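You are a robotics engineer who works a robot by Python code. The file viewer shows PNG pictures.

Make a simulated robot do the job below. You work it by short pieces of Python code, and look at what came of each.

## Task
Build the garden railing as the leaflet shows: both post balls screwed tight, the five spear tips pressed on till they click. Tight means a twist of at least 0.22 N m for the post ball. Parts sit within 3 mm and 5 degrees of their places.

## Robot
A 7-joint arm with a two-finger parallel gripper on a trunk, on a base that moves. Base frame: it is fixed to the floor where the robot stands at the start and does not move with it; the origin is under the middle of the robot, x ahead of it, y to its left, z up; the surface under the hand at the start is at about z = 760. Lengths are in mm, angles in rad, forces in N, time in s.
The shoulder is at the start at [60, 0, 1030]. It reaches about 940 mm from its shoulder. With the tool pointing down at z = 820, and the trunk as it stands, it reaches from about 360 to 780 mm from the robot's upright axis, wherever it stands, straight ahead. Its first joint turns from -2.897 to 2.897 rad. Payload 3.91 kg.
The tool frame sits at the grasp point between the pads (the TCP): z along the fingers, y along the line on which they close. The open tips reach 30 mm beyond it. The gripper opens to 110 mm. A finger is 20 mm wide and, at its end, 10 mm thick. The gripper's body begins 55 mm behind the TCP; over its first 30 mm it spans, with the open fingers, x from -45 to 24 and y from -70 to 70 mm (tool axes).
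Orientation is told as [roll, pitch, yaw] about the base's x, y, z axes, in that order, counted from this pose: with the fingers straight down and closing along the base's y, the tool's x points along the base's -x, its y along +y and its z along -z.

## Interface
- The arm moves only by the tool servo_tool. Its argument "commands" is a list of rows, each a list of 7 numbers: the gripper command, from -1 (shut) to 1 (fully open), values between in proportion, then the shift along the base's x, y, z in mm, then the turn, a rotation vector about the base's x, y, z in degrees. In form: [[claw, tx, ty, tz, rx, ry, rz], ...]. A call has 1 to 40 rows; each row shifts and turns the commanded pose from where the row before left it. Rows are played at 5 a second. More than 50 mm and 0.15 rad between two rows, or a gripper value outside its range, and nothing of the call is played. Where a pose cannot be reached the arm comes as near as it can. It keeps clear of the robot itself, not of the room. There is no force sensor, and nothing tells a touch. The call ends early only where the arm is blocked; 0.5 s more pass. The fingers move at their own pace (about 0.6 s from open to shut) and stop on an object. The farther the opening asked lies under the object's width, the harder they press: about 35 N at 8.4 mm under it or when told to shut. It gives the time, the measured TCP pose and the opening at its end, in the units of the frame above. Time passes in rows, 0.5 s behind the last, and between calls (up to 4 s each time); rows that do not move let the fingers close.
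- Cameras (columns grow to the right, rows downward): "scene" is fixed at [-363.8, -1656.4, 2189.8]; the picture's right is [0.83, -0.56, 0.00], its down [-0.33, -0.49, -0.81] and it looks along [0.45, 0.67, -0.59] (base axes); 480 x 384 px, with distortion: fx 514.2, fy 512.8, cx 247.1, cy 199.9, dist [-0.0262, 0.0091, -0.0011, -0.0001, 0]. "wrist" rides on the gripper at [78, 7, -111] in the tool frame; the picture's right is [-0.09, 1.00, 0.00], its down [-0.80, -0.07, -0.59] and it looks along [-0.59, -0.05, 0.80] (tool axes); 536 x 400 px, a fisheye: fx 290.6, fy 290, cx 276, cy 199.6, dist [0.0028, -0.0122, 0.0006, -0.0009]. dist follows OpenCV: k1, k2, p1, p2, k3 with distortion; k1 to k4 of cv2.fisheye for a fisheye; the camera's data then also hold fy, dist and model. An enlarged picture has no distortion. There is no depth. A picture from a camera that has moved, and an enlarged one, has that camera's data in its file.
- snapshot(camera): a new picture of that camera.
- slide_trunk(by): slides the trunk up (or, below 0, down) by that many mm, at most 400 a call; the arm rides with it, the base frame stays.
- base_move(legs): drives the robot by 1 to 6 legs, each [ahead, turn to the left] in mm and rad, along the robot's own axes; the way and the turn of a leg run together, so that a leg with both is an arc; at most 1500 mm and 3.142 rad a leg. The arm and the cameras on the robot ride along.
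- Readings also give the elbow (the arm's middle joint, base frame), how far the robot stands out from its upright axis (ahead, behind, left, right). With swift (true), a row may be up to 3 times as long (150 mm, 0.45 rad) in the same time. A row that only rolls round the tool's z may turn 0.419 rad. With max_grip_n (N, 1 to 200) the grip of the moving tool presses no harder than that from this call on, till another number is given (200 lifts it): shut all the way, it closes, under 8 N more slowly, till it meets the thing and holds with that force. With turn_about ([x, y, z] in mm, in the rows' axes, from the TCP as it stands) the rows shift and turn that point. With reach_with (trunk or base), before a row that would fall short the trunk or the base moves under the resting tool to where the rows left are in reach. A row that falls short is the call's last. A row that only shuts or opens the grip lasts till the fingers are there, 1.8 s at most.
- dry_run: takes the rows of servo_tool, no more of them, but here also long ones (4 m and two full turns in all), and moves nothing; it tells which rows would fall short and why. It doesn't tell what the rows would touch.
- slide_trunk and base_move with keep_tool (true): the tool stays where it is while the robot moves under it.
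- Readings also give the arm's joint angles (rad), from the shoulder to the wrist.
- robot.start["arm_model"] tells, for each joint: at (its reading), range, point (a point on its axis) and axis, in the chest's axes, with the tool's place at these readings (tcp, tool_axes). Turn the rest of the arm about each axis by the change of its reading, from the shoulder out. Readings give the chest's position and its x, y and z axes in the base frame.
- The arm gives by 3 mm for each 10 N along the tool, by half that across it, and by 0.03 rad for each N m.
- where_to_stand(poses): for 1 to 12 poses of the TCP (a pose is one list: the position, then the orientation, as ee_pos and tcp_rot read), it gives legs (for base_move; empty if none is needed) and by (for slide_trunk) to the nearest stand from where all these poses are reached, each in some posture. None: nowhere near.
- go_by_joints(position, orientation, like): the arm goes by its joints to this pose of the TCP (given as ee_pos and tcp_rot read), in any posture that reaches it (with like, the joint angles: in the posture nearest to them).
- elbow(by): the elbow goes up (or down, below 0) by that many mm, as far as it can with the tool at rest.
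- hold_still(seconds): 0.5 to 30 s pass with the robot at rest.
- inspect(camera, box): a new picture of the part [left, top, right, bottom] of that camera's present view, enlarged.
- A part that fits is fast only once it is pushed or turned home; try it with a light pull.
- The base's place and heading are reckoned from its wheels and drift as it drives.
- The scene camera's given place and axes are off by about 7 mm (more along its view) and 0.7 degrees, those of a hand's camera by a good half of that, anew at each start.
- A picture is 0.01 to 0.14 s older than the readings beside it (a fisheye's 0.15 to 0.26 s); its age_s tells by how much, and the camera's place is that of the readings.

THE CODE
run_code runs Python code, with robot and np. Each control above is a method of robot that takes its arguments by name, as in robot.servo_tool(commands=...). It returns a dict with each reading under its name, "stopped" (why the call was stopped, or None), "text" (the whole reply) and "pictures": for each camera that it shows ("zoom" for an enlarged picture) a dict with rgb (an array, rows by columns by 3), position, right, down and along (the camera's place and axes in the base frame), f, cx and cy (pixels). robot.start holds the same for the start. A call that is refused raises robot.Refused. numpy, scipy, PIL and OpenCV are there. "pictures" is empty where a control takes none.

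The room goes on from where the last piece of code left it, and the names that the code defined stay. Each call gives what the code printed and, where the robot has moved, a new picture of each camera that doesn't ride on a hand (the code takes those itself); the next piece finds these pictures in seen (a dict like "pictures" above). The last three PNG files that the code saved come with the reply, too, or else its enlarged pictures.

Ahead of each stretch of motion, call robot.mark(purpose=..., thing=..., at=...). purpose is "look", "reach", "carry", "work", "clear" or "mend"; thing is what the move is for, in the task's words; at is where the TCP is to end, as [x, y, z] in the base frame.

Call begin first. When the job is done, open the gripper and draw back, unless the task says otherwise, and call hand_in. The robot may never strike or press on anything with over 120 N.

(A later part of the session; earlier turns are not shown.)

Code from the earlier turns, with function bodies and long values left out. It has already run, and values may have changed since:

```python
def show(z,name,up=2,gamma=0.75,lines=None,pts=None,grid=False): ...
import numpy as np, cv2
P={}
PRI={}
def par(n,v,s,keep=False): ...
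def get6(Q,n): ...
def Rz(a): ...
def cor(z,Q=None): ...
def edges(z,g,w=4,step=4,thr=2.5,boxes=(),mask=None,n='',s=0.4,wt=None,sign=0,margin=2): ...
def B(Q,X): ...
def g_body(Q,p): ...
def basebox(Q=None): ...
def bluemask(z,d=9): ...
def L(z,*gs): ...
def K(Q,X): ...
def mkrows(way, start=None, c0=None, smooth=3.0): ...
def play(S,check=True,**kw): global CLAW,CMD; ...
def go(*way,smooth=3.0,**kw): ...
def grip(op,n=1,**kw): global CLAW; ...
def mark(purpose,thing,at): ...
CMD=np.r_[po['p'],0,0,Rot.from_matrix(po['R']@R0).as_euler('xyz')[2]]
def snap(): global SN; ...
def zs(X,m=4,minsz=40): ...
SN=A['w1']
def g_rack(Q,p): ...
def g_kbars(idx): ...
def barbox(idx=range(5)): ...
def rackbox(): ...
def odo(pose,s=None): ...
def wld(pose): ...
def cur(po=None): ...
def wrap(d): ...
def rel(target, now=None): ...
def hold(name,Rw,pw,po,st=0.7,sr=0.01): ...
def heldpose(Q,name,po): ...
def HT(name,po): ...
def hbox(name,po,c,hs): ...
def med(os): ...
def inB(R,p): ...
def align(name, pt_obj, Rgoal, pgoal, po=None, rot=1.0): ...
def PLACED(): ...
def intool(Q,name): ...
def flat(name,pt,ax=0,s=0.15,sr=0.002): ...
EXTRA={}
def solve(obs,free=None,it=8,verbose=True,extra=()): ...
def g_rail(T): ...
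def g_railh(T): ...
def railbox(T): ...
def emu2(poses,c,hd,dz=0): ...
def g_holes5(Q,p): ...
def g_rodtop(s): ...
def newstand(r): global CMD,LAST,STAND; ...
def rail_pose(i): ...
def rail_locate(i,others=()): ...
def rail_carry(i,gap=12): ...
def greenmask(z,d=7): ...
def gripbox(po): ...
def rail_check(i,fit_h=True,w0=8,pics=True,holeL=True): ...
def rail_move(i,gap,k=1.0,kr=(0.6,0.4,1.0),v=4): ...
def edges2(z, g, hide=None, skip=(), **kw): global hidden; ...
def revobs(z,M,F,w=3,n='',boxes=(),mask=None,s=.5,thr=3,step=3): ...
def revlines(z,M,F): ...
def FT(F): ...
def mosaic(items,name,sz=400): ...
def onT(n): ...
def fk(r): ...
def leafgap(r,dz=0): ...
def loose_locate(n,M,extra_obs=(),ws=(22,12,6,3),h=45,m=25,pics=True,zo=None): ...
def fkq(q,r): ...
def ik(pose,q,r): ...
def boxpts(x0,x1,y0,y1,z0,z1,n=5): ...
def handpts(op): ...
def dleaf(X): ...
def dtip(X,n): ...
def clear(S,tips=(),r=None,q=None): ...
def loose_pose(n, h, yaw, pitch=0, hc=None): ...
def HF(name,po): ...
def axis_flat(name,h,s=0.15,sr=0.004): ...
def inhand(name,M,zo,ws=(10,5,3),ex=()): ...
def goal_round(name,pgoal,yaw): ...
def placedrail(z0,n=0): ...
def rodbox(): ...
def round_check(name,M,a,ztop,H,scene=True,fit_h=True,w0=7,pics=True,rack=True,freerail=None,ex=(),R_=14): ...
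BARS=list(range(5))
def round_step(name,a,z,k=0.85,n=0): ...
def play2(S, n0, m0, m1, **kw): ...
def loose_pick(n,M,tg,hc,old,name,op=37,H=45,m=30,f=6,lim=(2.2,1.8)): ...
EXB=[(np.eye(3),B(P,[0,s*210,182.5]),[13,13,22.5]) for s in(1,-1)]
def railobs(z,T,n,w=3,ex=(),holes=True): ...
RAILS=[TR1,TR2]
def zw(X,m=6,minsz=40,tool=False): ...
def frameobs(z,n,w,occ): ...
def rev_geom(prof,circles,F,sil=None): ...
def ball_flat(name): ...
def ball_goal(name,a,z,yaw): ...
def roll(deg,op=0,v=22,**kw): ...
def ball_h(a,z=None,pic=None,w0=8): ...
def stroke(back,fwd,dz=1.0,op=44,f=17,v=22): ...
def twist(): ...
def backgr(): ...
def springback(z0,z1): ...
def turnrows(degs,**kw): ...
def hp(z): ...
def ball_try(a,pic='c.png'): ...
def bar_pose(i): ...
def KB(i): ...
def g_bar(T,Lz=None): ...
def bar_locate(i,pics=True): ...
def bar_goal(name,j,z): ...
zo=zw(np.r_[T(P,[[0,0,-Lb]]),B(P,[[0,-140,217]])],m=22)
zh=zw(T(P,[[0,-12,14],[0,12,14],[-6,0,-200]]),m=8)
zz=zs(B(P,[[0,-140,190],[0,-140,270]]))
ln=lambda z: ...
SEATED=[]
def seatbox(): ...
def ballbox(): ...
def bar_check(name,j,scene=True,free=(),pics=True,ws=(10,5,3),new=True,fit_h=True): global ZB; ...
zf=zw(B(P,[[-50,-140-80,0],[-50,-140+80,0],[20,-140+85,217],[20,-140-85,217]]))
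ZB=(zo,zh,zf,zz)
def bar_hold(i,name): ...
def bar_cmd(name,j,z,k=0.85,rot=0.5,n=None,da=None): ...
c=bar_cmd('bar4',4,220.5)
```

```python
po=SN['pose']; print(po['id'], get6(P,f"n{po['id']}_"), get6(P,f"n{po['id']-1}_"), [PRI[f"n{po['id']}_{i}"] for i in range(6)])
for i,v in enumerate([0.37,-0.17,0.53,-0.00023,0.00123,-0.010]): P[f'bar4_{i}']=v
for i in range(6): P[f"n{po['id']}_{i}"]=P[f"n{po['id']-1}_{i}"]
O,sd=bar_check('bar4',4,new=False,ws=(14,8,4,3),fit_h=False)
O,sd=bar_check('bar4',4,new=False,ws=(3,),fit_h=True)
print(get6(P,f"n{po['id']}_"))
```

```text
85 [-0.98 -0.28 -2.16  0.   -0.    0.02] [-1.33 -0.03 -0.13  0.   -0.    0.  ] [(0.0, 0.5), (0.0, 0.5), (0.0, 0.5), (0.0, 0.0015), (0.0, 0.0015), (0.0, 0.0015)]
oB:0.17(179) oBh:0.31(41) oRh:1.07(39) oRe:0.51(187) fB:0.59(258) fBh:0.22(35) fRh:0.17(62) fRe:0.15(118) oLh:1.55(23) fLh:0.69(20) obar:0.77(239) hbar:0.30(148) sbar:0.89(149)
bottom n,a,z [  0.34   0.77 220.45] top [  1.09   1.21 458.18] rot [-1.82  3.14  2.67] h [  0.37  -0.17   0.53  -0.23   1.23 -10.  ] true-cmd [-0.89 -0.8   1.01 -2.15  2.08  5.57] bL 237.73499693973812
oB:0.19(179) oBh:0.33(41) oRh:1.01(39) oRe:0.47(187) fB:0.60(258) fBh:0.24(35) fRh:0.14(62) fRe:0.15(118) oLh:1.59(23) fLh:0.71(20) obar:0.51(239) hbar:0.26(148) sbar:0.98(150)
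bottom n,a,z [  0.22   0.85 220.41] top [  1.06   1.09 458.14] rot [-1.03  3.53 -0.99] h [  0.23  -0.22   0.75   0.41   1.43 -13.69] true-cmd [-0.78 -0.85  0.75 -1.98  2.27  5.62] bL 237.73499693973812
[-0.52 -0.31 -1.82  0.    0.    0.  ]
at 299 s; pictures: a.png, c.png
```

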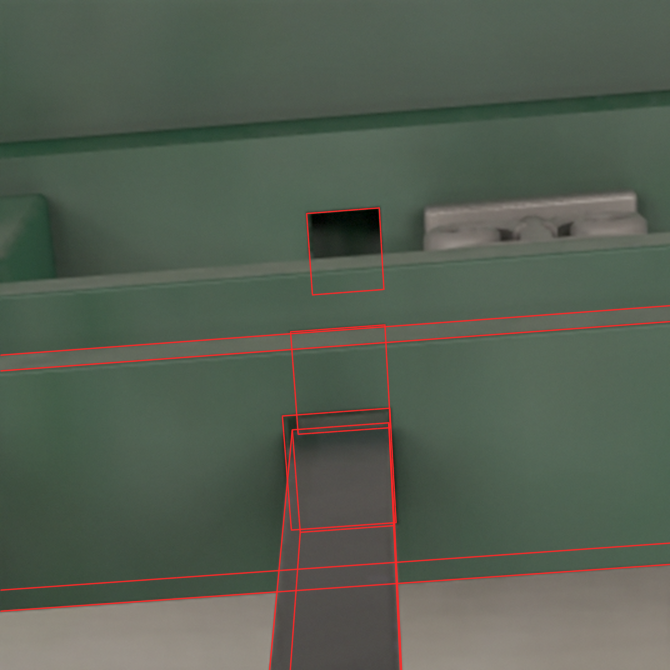

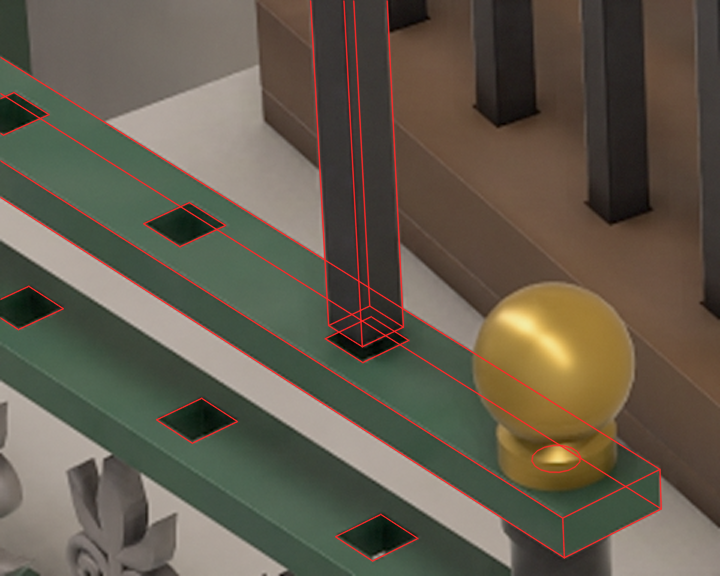

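```python
c=bar_cmd('bar4',4,210.5,k=0.8,rot=0.3); print((c-CMD)*[1,1,1,1e3,1e3,1e3])
r=go((c,None,5),smooth=1.0)
O,sd=bar_check('bar4',4,ws=(14,8,4,3),fit_h=False)
```

```text
[-0.29 -0.56 -9.91  0.3  -1.06  0.29]
t 299.5 ee [535.1, -25.7, 1215.9] [-0.004, 0.0, 0.175] err [-0.25 -1.09 -0.5 ] [-4.7  4.9  4.5] open 11.9 stopped None J [-0.6  -0.13 -0.12  2.13 -0.02  1.14  0.  ] chest z 1149.6
oB:0.29(180) oBh:0.45(42) oRh:0.82(41) oRe:0.45(165) fB:0.58(252) fBh:0.23(36) fRh:0.24(62) fRe:0.48(114) oLh:2.15(24) fLh:0.90(20) obar:0.64(206) hbar:0.25(145) sbar:0.92(127)
bottom n,a,z [  0.27   0.91 210.29] top [  1.15   1.48 448.03] rot [-2.41  3.7  -1.33] h [  0.23  -0.22   0.75   0.41   1.43 -13.69] true-cmd [-0.45  0.13  0.55 -3.66  3.52  4.98] bL 237.73499693973812
at 300 s; pictures: scene, a.png, c.png
```

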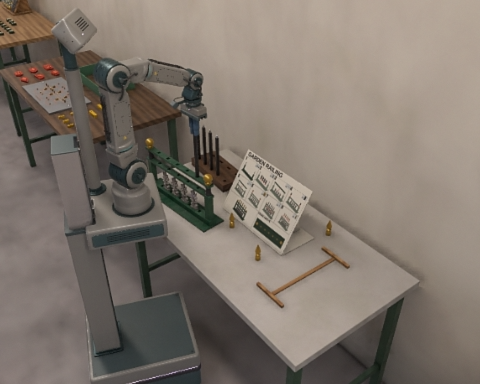

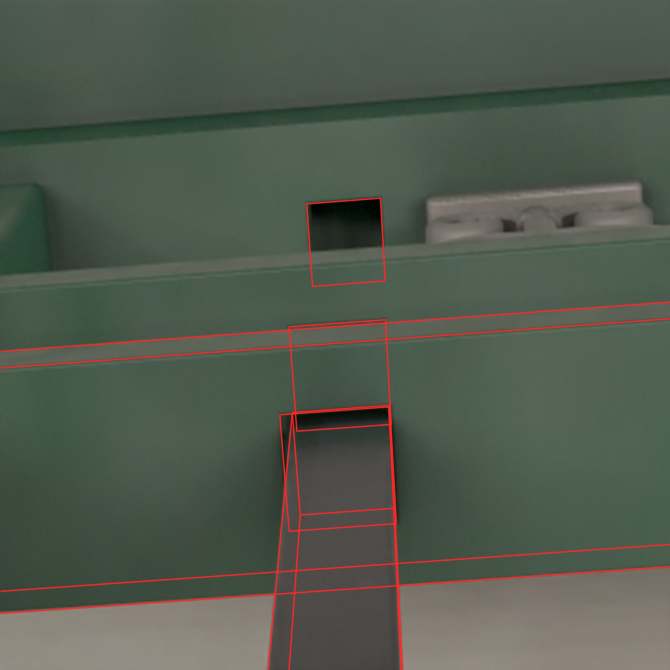

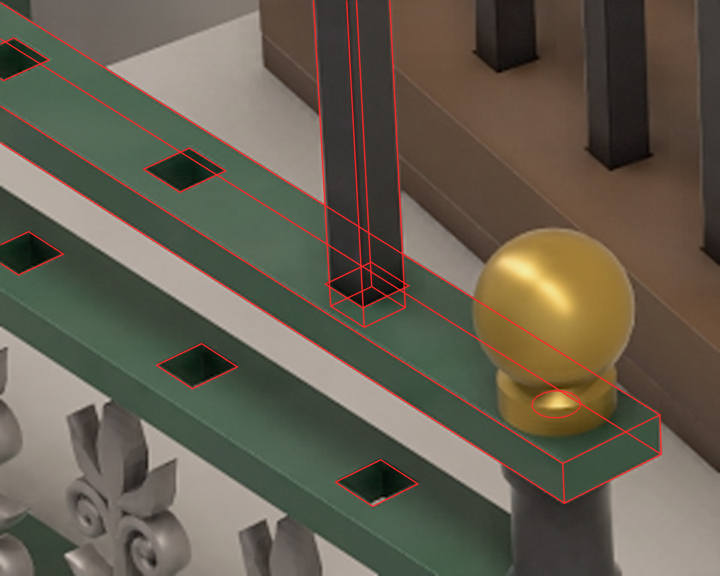

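```python
c=bar_cmd('bar4',4,154,k=0.9,rot=0.6); print((c-CMD)*[1,1,1,1e3,1e3,1e3])
c1=c.copy(); c1[2]+=12
r=go((c1,None,16),(c,None,5),smooth=1.5)
O,sd=bar_check('bar4',4,ws=(14,8,4,3),fit_h=False)
```

```text
[ -0.89  -1.22 -56.3    1.43  -2.23   0.79]
t 301.2 ee [535.8, -26.5, 1159.3] [-0.003, 0.0, 0.175] err [ 1.34 -0.68 -0.81] [-5.5  7.   3.7] open 11.9 stopped None J [-0.58 -0.07 -0.12  2.24 -0.01  0.97 -0.01] chest z 1149.6
oB:0.32(180) oBh:0.20(57) oRh:0.39(68) oRe:0.53(180) fB:0.23(251) fBh:0.18(44) fRh:0.19(69) fRe:0.11(108) oLh:0.63(33) fLh:0.26(22) obar:0.91(116) hbar:0.34(113) sbar:0.59(93)
bottom n,a,z [ -0.08  -0.31 153.97] top [  0.55  -0.67 391.71] rot [ 1.51  2.63 -0.64] h [  0.23  -0.22   0.75   0.41   1.43 -13.69] true-cmd [ 0.18 -0.91  0.52 -1.18  4.62  4.87] bL 237.73499693973812
at 301 s; pictures: scene, a.png, c.png
```

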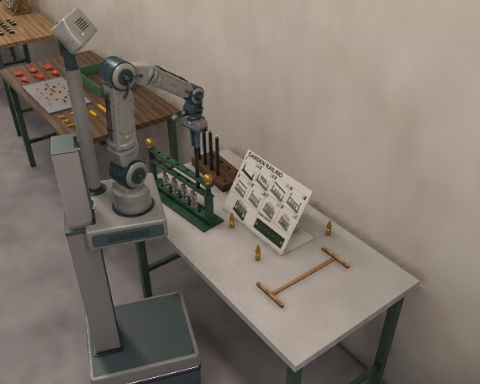

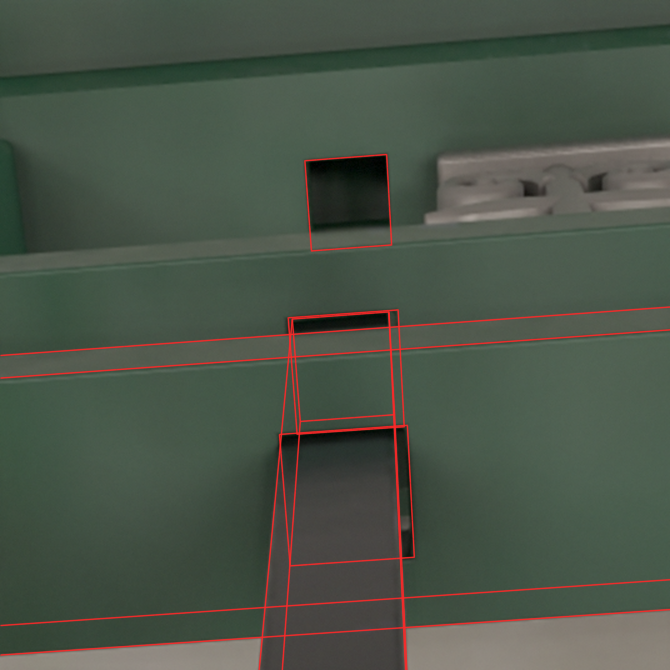

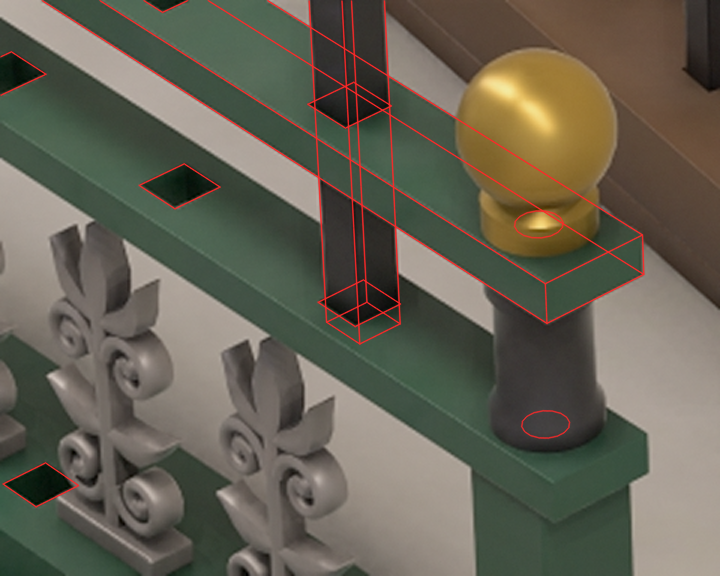

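```python
c=bar_cmd('bar4',4,36.5,k=0.9,rot=0.7); print((c-CMD)*[1,1,1,1e3,1e3,1e3])
c1=c.copy(); c1[2]+=8
r=go((c1,None,22),(c,None,6),smooth=2)
O,sd=bar_check('bar4',4,ws=(14,8,4,3),fit_h=False)
```

```text
[  -0.46    0.47 -117.48   -1.07   -1.83    0.46]
t 303.3 ee [533.7, -25.5, 1043.4] [-0.004, -0.006, 0.173] err [-0.3  -0.15  0.77] [-4.7  2.9  1.2] open 11.9 stopped None J [-0.56  0.16 -0.11  2.4   0.02  0.58 -0.04] chest z 1149.6
oB:0.28(69) oBh:0.28(20) oRh:0.39(67) oRe:1.32(160) fB:0.30(247) fBh:0.25(36) fRh:0.19(63) fRe:0.30(144) oLh:0.39(53) fLh:0.12(34) obar:0.48(129) hbar:0.63(33) sbar:0.36(154)
bottom n,a,z [ 0.17 -0.3  37.38] top [ -0.45   0.36 275.12] rot [-2.78 -2.6  -1.98] h [  0.23  -0.22   0.75   0.41   1.43 -13.69] true-cmd [-0.54 -0.5   1.4  -4.47  1.29  3.1 ] bL 237.73499693973812
at 303 s; pictures: scene, a.png, c.png
```

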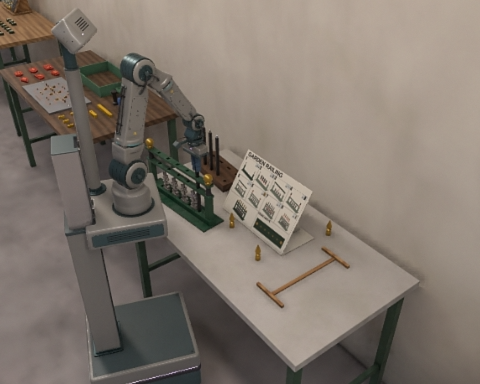

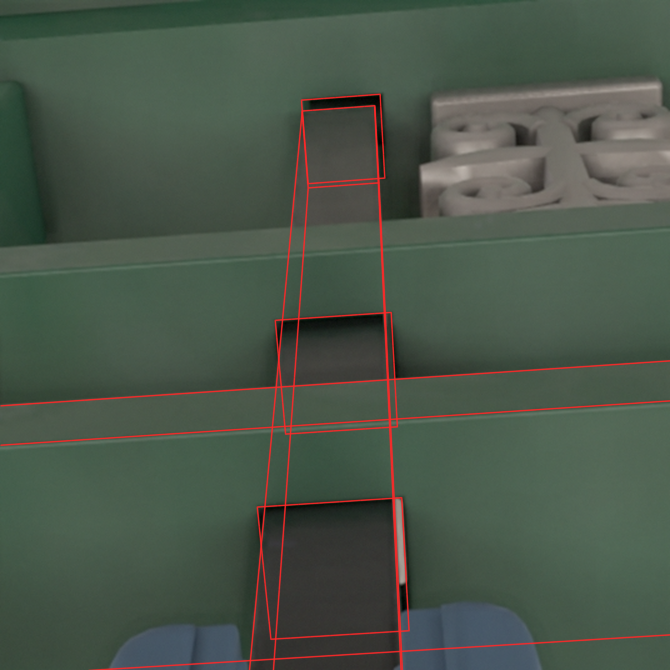

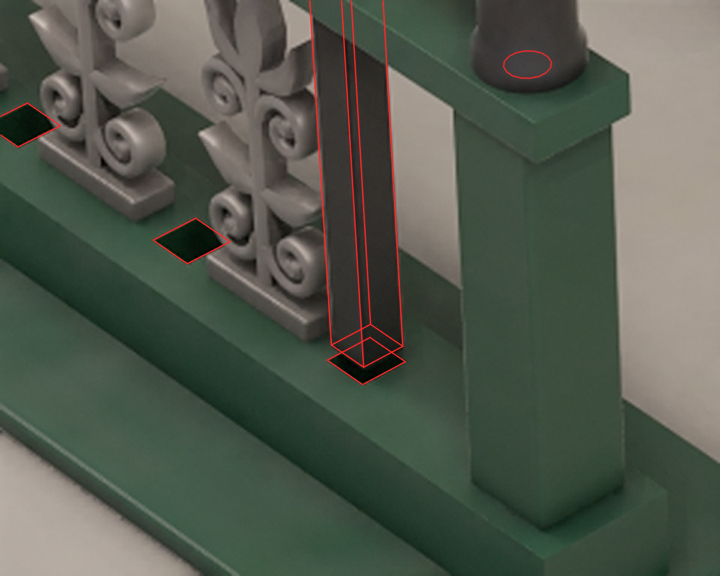

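```python
c=bar_cmd('bar4',4,26,k=0.7,rot=0.3); print((c-CMD)*[1,1,1,1e3,1e3,1e3])
r=go((c,None,6),smooth=1)
ez=r['ee_pos'][2]-CMD[2]
if ez<2.2:
    c=CMD.copy(); c[2]-=16; r=go((c,None,6),smooth=1)
O,sd=bar_check('bar4',4,ws=(14,8,4,3),fit_h=False)
```

```text
[  0.07   0.02 -11.38   0.84   0.77   0.59]
t 304.1 ee [533.7, -26.2, 1031.3] [-0.006, -0.005, 0.174] err [-0.37 -0.87  0.05] [-7.5  2.7  1.6] open 11.9 stopped None J [-0.62  0.19 -0.18  2.42  0.05  0.53 -0.07] chest z 1149.8
t 305.2 ee [533.8, -25.6, 1015.3] [-0.006, -0.005, 0.174] err [-0.27 -0.27  0.05] [-7.5  2.7  1.6] open 11.9 stopped None J [-0.61  0.23 -0.17  2.43  0.07  0.48 -0.08] chest z 1149.8
oB:0.46(134) oBh:0.65(32) oRh:0.37(32) oRe:1.03(195) fB:0.28(244) fBh:0.40(37) fRh:0.23(53) fRe:0.30(156) oLh:0.48(38) fLh:0.13(33) obar:0.58(94) hbar:0.42(47) sbar:0.45(154)
bottom n,a,z [0.51 0.42 9.99] top [ -0.2    0.88 247.72] rot [-1.96 -2.98 -1.71] h [  0.23  -0.22   0.75   0.41   1.43 -13.69] true-cmd [-0.45  0.04  1.38 -4.51  0.12  2.77] bL 237.73499693973812
at 305 s; pictures: scene, a.png, c.png
```

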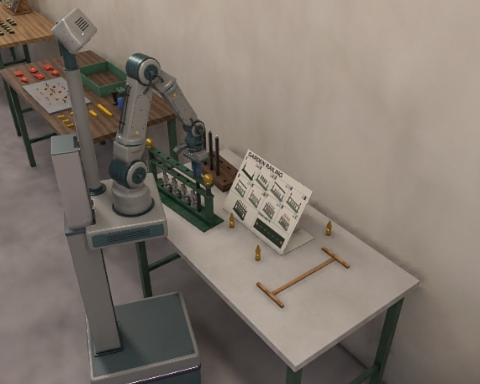

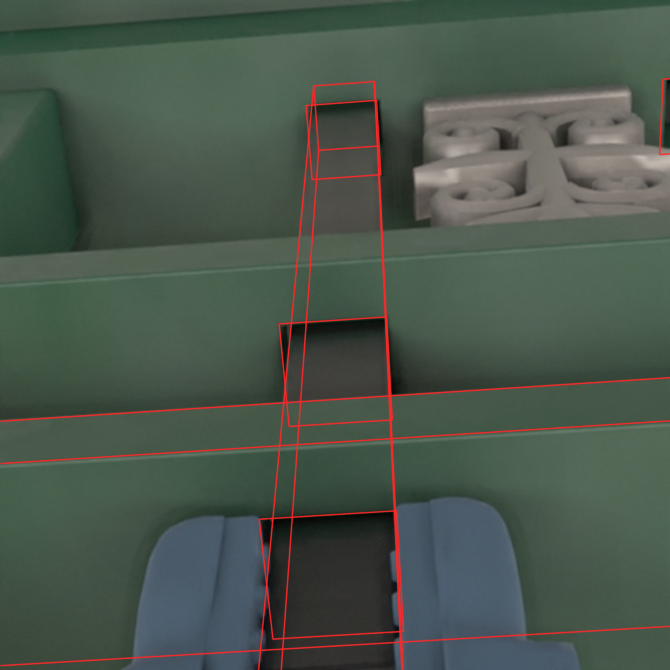

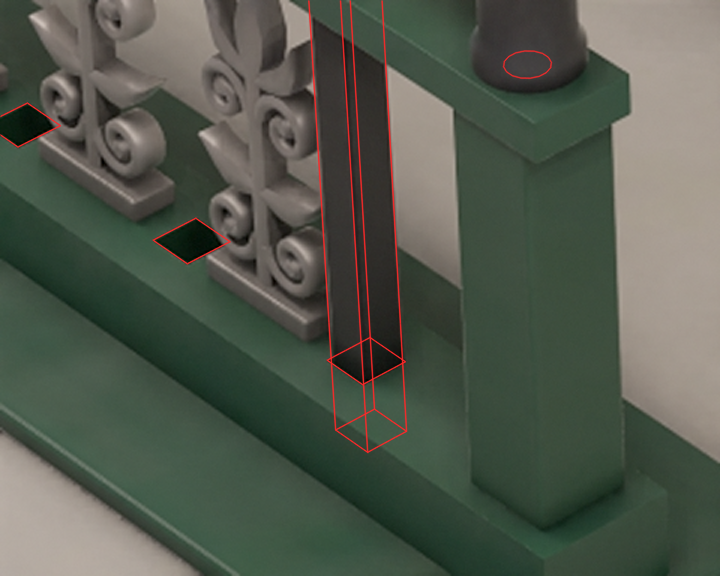

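```python
c=CMD.copy(); c[2]-=5; r=go((c,None,4),smooth=0.5)
O,sd=bar_check('bar4',4,ws=(14,8,4,3),fit_h=False)
zq=zs(B(P,[[0,-140,190],[0,-140,290]])); show(cor(zq),'b.png',up=1.5,lines=L(zq,g_bar(HT('bar4',SN['pose'])),g_rail(RAILS[-1])))
```

```text
t 305.8 ee [533.9, -26.0, 1015.2] [-0.005, -0.007, 0.175] err [-0.17 -0.67  4.95] [-6.2  0.9  2.6] open 11.9 stopped None J [-0.61  0.23 -0.16  2.42  0.07  0.48 -0.09] chest z 1150.5
oB:0.39(126) oBh:0.80(33) oRh:0.38(32) oRe:1.08(177) fB:0.34(246) fBh:0.27(38) fRh:0.30(53) fRe:0.26(151) oLh:0.45(38) fLh:0.12(32) obar:0.64(89) hbar:0.53(45) sbar:0.47(154)
bottom n,a,z [ 0.64 -0.06  9.15] top [ -0.1    0.92 246.88] rot [-4.08 -3.11 -2.56] h [  0.23  -0.22   0.75   0.41   1.43 -13.69] true-cmd [-0.36  0.1   5.55 -6.63  0.02  1.94] bL 237.73499693973812
at 306 s; pictures: scene, a.png, c.png, b.png
```

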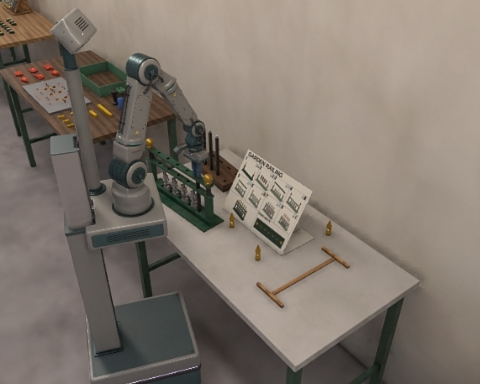

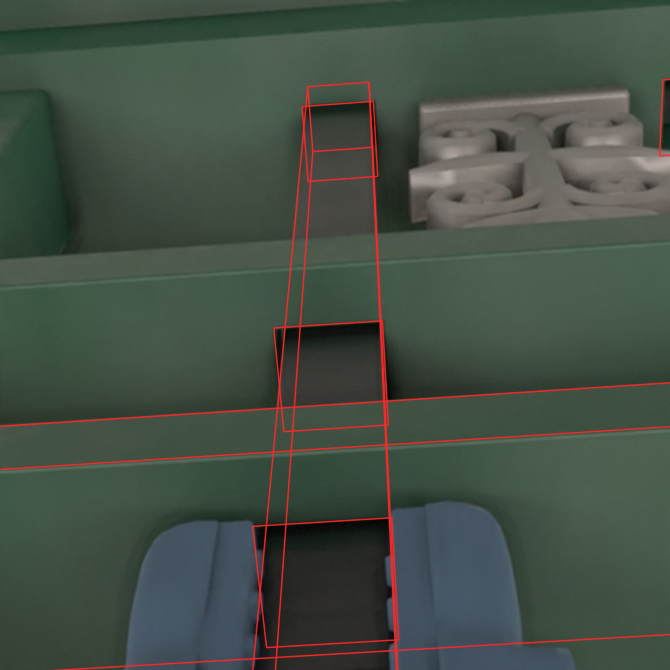

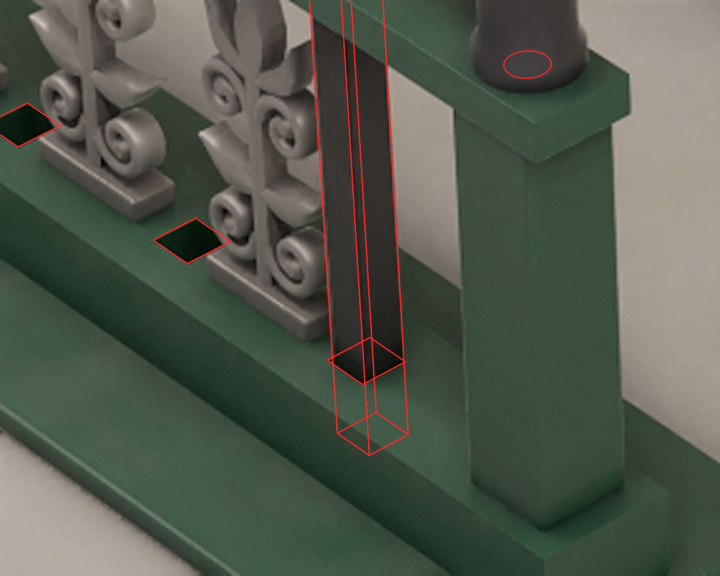

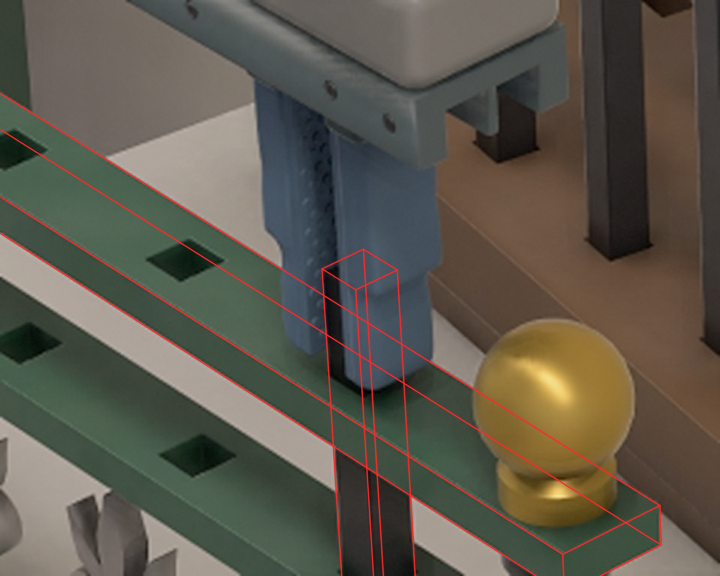

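```python
def release_to(nxt,op=30,thing='square bar'):
    c0=CMD.copy(); c0[2]+=4
    c1=c0.copy(); c1[2]+=52
    mark('clear',thing,wld(c1)); go((c0,op,3),smooth=1.0)
    return c1
def to_rack(i,c1):
    h=odo(bar_pose(i)); h[2]+=42; h[:3]-=[-1.2,0,0.8]
    c2=h.copy(); c2[2]+=14
    mark('reach','square bar',bar_pose(i))
    c1=c1.copy(); c1[2]+=6
    return mkrows([(c1,None,24),(c2,None,42),(h,None,10)],smooth=2.5)
SEATED.append(4)
c1=release_to(None)
S=to_rack(3,c1); print(np.round(S[:,:3]))
```

```text
t 306.8 ee [534.4, -26.6, 1013.1] [-0.005, -0.007, 0.173] err [ 0.33 -1.27 -1.15] [-6.2  0.9  0.6] open 30.1 stopped None J [-0.61  0.24 -0.16  2.43  0.07  0.48 -0.09] chest z 1149.6
[[ 534.  -25. 1014.]
 [ 534.  -25. 1019.]
 [ 534.  -25. 1032.]
 [ 536.  -24. 1052.]
 [ 547.  -14. 1067.]
 [ 570.    6. 1072.]
 [ 600.   32. 1073.]
 [ 630.   59. 1073.]
 [ 661.   85. 1073.]
 [ 691.  112. 1074.]
 [ 721.  138. 1074.]
 [ 745.  159. 1072.]
 [ 757.  170. 1067.]
 [ 759.  171. 1062.]
 [ 759.  171. 1060.]]
at 307 s; pictures: scene
```

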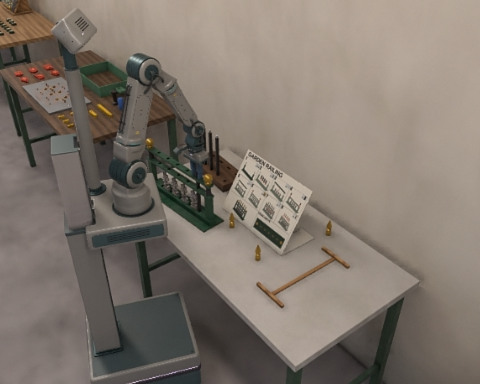

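```python
snap(); zpin=zw(B(P,[[0,-160,265],[0,-120,265],[-10,-140,217],[10,-140,265]])); zpinf=zw(B(P,[[-50,-220,0],[-50,-60,0],[20,-55,217],[20,-225,217]]))
show(cor(zpin),'c.png',up=1.25)
play(S)
Ok=bar_locate(3)
```

```text
t 309.9 ee [758.8, 168.6, 1058.9] [0.0, 0.007, 0.001] err [ 0.12 -2.72 -1.27] [0.  7.  6.1] open 30.1 stopped None J [-0.81  0.72 -0.13  1.4   0.1   1.04  0.35] chest z 1149.4
o:0.55(166) bars:0.34(119) k:0.14(140)
to grasp [ -0.41   0.29 -41.35   1.43  -4.92  -5.95] true-cmd [-0.79 -0.29  0.15 -1.43  4.92  5.95]
at 310 s; pictures: scene, c.png, b.png, a.png
```

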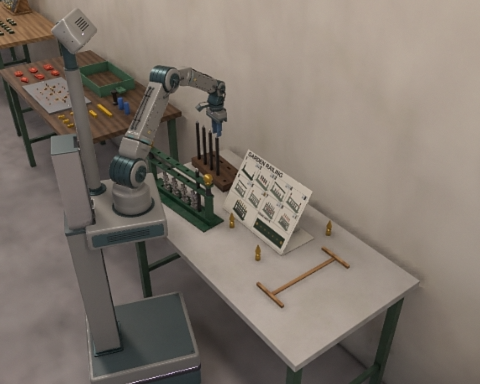

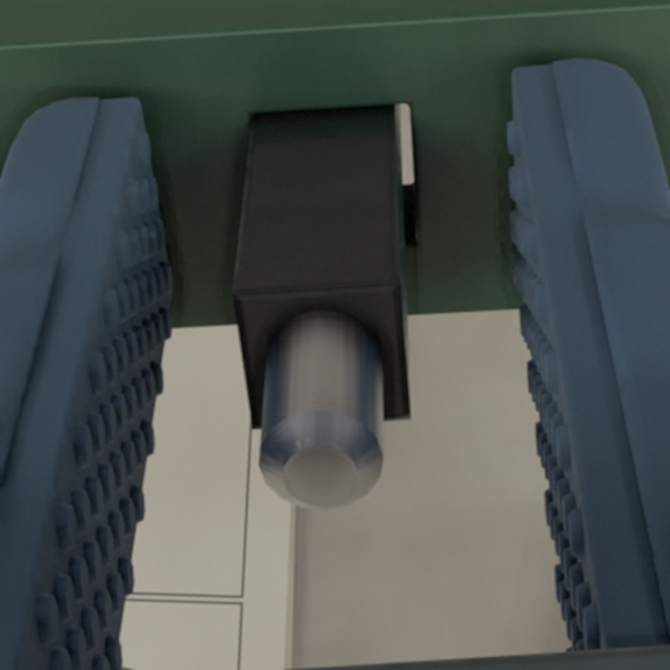

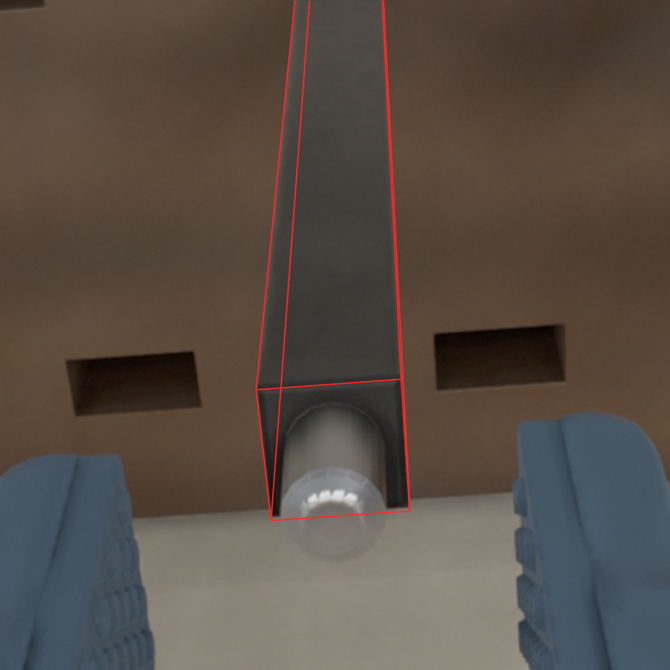

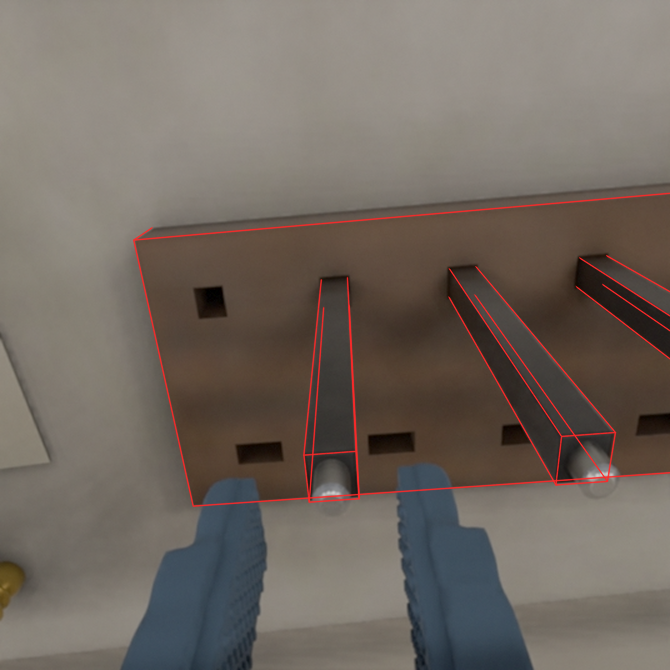

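```python
def bar_grip(i):
    c=rel(bar_pose(i)); c[3:]=CMD[3:]+0.6*(c[3:]-CMD[3:])
    go((c,22,20),smooth=2)
    r=grip(0,max_grip_n=15)
    return bar_locate(i)
def bar_carry_rows(name,j,bias=(-1.6,-1.7,1.0),zh=217.1+12):
    g=bar_goal(name,j,zh); g[:3]-=bias
    c1=CMD.copy(); c1[2]+=72
    c2=CMD.copy(); c2[:3]=CMD[:3]+(g[:3]-CMD[:3])*0.7; c2[2]=g[2]+17; c2[3:]=g[3:]
    c3=g.copy(); c3[2]+=9
    return mkrows([(c1,None,22),(c2,None,45),(c3,None,30),(g,None,7)],smooth=3),g
Ok=bar_grip(3)
```

```text
t 311.3 ee [757.2, 169.8, 1018.7] [-0.007, 0.002, -0.008] err [-1.07 -1.81 -0.12] [-7.8  5.   0.6] open 22.0 stopped None J [-0.81  0.76 -0.13  1.44  0.1   0.95  0.36] chest z 1149.4
t 312.4 ee [757.1, 170.0, 1018.9] [-0.007, 0.002, -0.008] err [-1.17 -1.61  0.08] [-7.8  5.   0.6] open 12.4 stopped None J [-0.81  0.76 -0.13  1.44  0.1   0.95  0.36] chest z 1149.4
o:0.83(73) bars:0.94(135) k:0.96(91)
to grasp [ 1.79  0.3  -1.69  1.11 26.7  -8.13] true-cmd [ -2.57  -0.59   1.83  -1.97 -23.75  11.7 ]
at 312 s; pictures: scene, b.png, a.png
```

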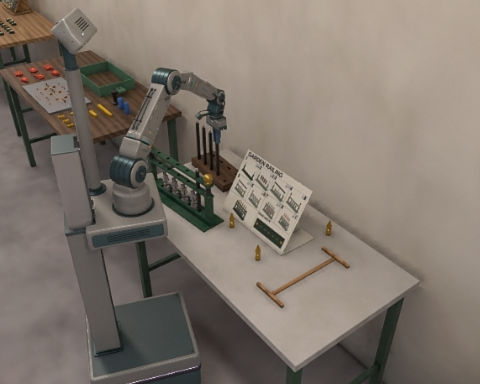

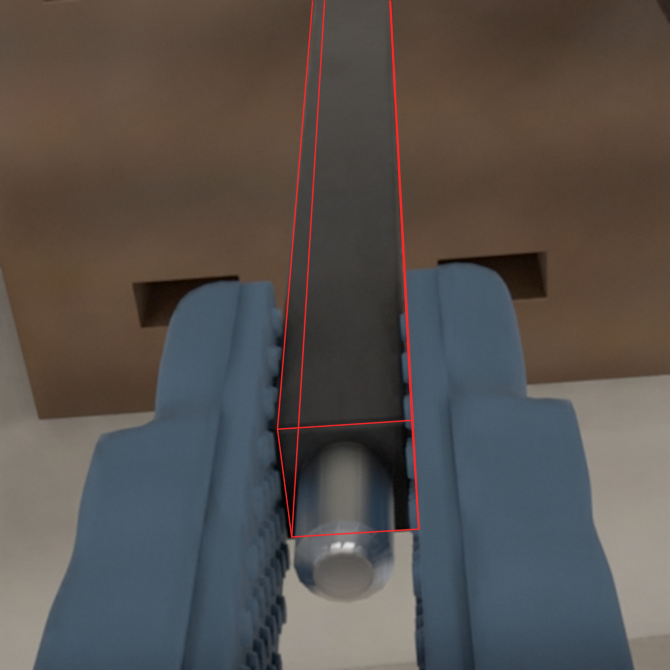

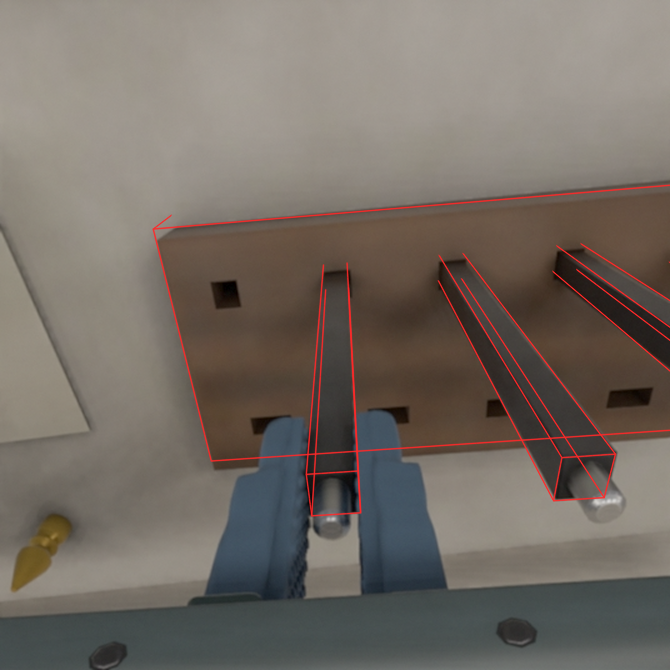

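```python
def bar_locate(i,pics=True,new=True,ws=(14,6,3)):
    global ZK
    if new: snap()
    po=SN['pose']; T=KB(i); gb=gripbox(po); pid=f"n{po['id']}_"
    for k in range(6): P[pid+str(k)]=0.
    if new: ZK=(zw(T(P,[[0,-22,14],[0,22,14],[-6,0,-110],[10,0,14]])),zw(K(P,[[-30,(2-i)*62-90,0],[-30,(2-i)*62+90,0],[0,(2-i)*62-70,251],[0,(2-i)*62+70,251]])))
    zo,zb=ZK
    for it,w_ in enumerate(ws):
        Ok=[edges(zo,g_kbars([i]),w=w_,boxes=barbox(BARS)+gb+[(Rz(P['k_a']),T(P,[0,0,7]),[4,4,7])],mask=bluemask(zo),n='o',s=.8,step=4,thr=4),edges(zb,g_kbars(BARS),w=w_/4+2,boxes=barbox(BARS)+rackbox()+gb,mask=bluemask(zb),n='bars',s=.5,step=6,thr=6),edges(zb,g_rack,w=3,boxes=barbox(BARS)+rackbox()+gb,mask=bluemask(zb),n='k',s=.6,step=6)]
        Ok=[o for o in Ok if len(o['uv'])>3]; sd=solve(Ok,free=[pid],verbose=False)
    med(Ok); print('to grasp',wrap(bar_pose(i)-cur())*[1,1,1,1e3,1e3,1e3],'true-cmd',wrap(cur()-wld(CMD))*[1,1,1,1e3,1e3,1e3],'noise',get6(P,pid)*[1,1,1,1e3,1e3,1e3])
    if pics: show(cor(zb),'b.png',up=1.25,lines=L(zb,g_kbars(BARS),g_rack))
    return Ok
ZK=(Ok[0]['z'],Ok[1]['z'])
Ok=bar_locate(3,new=False)
```

```text
o:1.09(77) bars:0.37(137) k:0.39(123)
to grasp [0.53 0.09 0.11 3.58 2.07 2.5 ] true-cmd [-1.32 -0.38  0.04 -4.44  0.88  1.07] noise [-0.98 -0.49 -1.03  3.6  -0.34 -0.02]
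at 312 s; pictures: b.png
```

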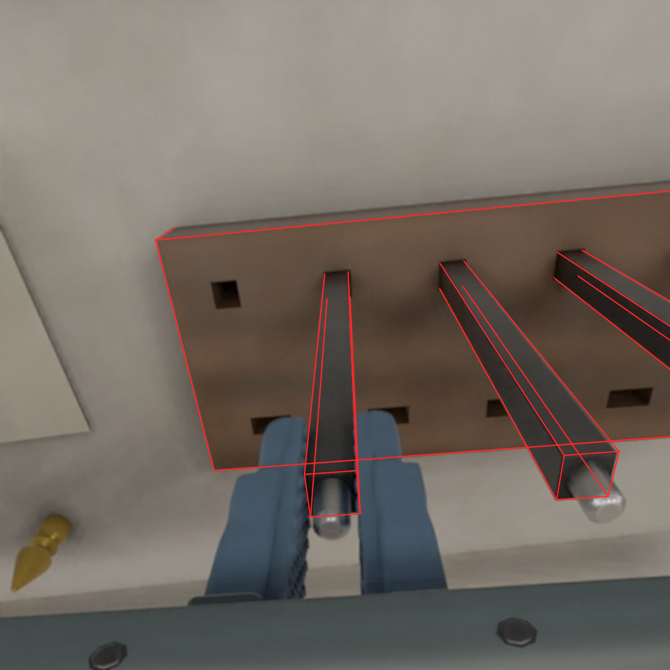

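```python
P['bL']=237.8
bar_hold(3,'bar3')
S,g=bar_carry_rows('bar3',3)
mark('carry','square bar',wld(g))
play(S,max_grip_n=200)
O,sd=bar_check('bar3',3,ws=(14,8,4,3))
```

```text
t 316.0 ee [524.9, 42.9, 1233.3] [-0.007, 0.008, 0.16] err [-0.56 -1.76 -0.78] [-5.   9.4  1.1] open 11.9 stopped None J [-0.79 -0.12 -0.11  2.06 -0.02  1.2   0.23] chest z 1149.4
oB:0.39(179) oBh:0.25(47) oRh:0.77(25) oRe:0.34(162) fB:0.19(272) fBh:0.18(41) fRh:0.17(91) fRe:0.22(142) oLh:0.63(23) fLh:0.31(29) obar:0.48(233) hbar:0.23(152) sbar:0.60(154)
bottom n,a,z [ -0.85  -0.68 228.93] top [  1.31   0.48 466.72] rot [ -4.96   9.   -22.65] h [ -0.11  -0.23   1.24  -0.98   1.22 -25.11] true-cmd [-0.28 -0.76 -0.42 -3.89  7.82  2.46] bL 237.8
at 316 s; pictures: scene, a.png, c.png
```

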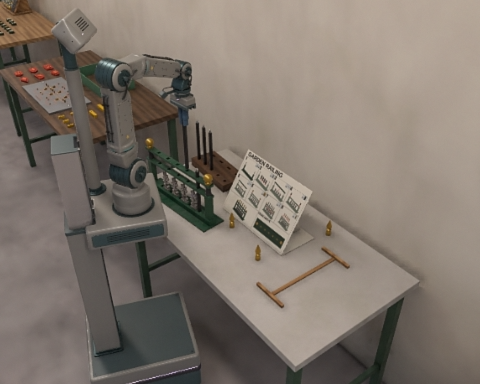

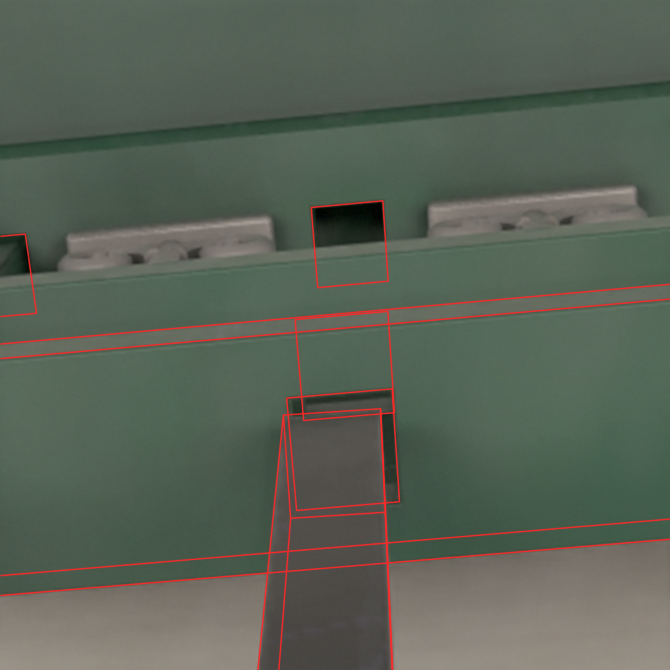

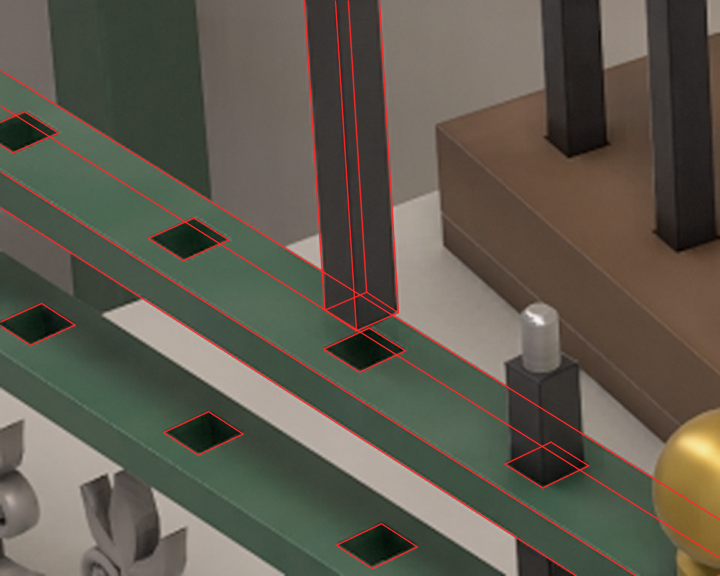

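```python
def fixyaw(name,v=-0.010):
    R,p=intool(P,name); y0=np.arctan2(R[1,0],-R[0,0])   # in-hand yaw
    par(f'{name}_5',P[f'{name}_5']+(v+y0 if False else 0),0.0001)
P['bar3_5']=-0.010; PRI['bar3_5']=(-0.010,0.0002)
O,sd=bar_check('bar3',3,ws=(3,),new=False,pics=False)
c=bar_cmd('bar3',3,220.0,k=0.85,rot=0.7); print((c-CMD)*[1,1,1,1e3,1e3,1e3])
go((c,None,6),smooth=1.5)
O,sd=bar_check('bar3',3,ws=(14,8,4,3),fit_h=False)
```

```text
oB:0.40(178) oBh:0.26(47) oRh:0.78(59) oRe:0.38(166) fB:0.20(270) fBh:0.15(41) fRh:0.15(94) fRe:0.21(144) oLh:0.66(23) fLh:0.28(29) obar:0.41(231) hbar:0.36(153) sbar:0.71(158)
bottom n,a,z [ -0.83  -0.67 228.83] top [  1.38   0.41 466.61] rot [-4.57  9.27 -7.55] h [ -0.01  -0.17   1.08  -0.94   1.53 -10.09] true-cmd [-0.3  -0.88 -0.37 -3.6   7.76  2.54] bL 237.8
[-0.82 -0.07 -8.82  3.2  -6.49  5.27]
t 317.0 ee [524.0, 41.9, 1225.4] [-0.006, -0.004, 0.17] err [-0.65 -2.69  0.13] [-6.3  3.6  5.8] open 11.9 stopped None J [-0.79 -0.12 -0.11  2.09 -0.02  1.17  0.22] chest z 1149.4
oB:0.15(177) oBh:0.32(48) oRh:0.98(61) oRe:0.29(115) fB:0.58(269) fBh:0.21(45) fRh:0.63(95) fRe:0.23(148) oLh:1.63(24) fLh:0.68(29) obar:0.43(217) hbar:0.42(147) sbar:0.76(160)
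bottom n,a,z [  0.99  -0.13 221.07] top [  0.19   0.58 458.87] rot [-2.96 -3.36 -1.09] h [ -0.01  -0.17   1.08  -0.94   1.53 -10.09] true-cmd [-0.74 -0.85  0.7  -5.25  1.62  3.75] bL 237.8
at 317 s; pictures: scene, a.png, c.png
```

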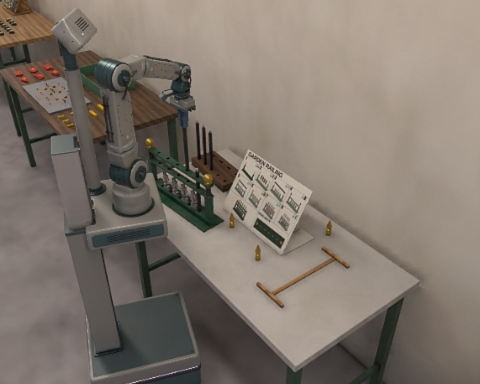

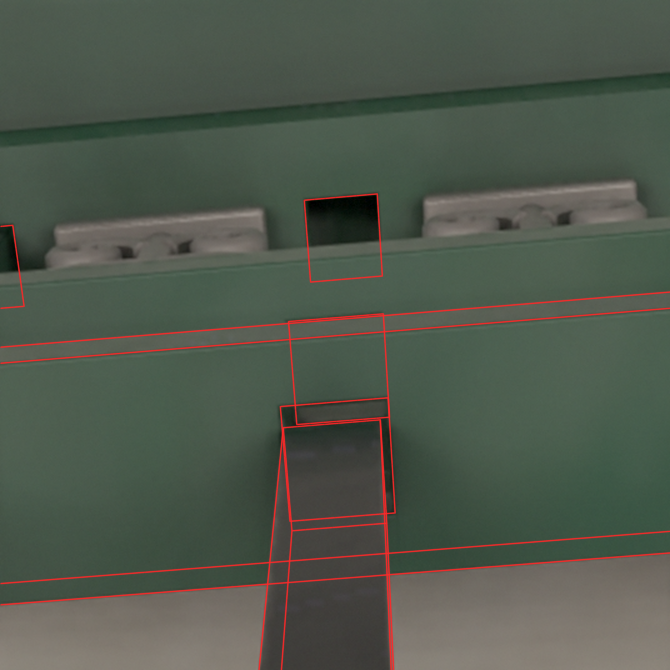

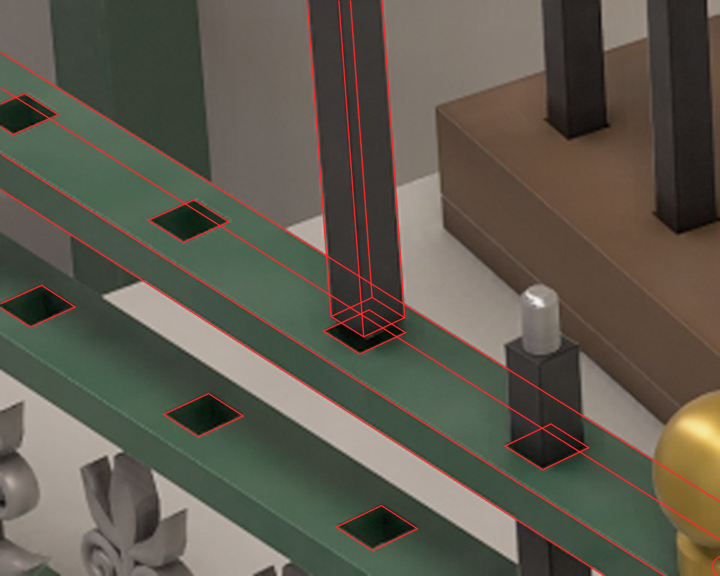

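```python
c=bar_cmd('bar3',3,212.5,k=0.8,rot=0.0); print((c-CMD)*[1,1,1,1e3,1e3,1e3])
c1=c.copy(); c1[2]=CMD[2]-1.5
r=go((c1,None,2),(c,None,4),smooth=0.6)
O,sd=bar_check('bar3',3,ws=(14,8,4,3),fit_h=False)
```

```text
[-0.78  0.22 -8.57  0.    0.    0.  ]
t 318.2 ee [524.3, 42.8, 1216.8] [-0.006, -0.003, 0.17] err [ 0.44 -2.01  0.1 ] [-6.5  4.6  5.8] open 11.9 stopped None J [-0.79 -0.11 -0.11  2.11 -0.02  1.14  0.22] chest z 1149.4
oB:0.63(178) oBh:0.52(48) oRh:1.41(62) oRe:0.42(153) fB:0.46(270) fBh:0.17(46) fRh:0.38(95) fRe:0.13(134) oLh:2.46(24) fLh:1.33(29) obar:0.63(189) hbar:0.40(144) sbar:0.68(137)
bottom n,a,z [  0.52  -0.11 211.7 ] top [  0.11   0.67 449.5 ] rot [-3.26 -1.71  1.6 ] h [ -0.01  -0.17   1.08  -0.94   1.53 -10.09] true-cmd [-0.04 -1.   -0.1  -5.54  3.28  6.44] bL 237.8
at 318 s; pictures: scene, a.png, c.png
```

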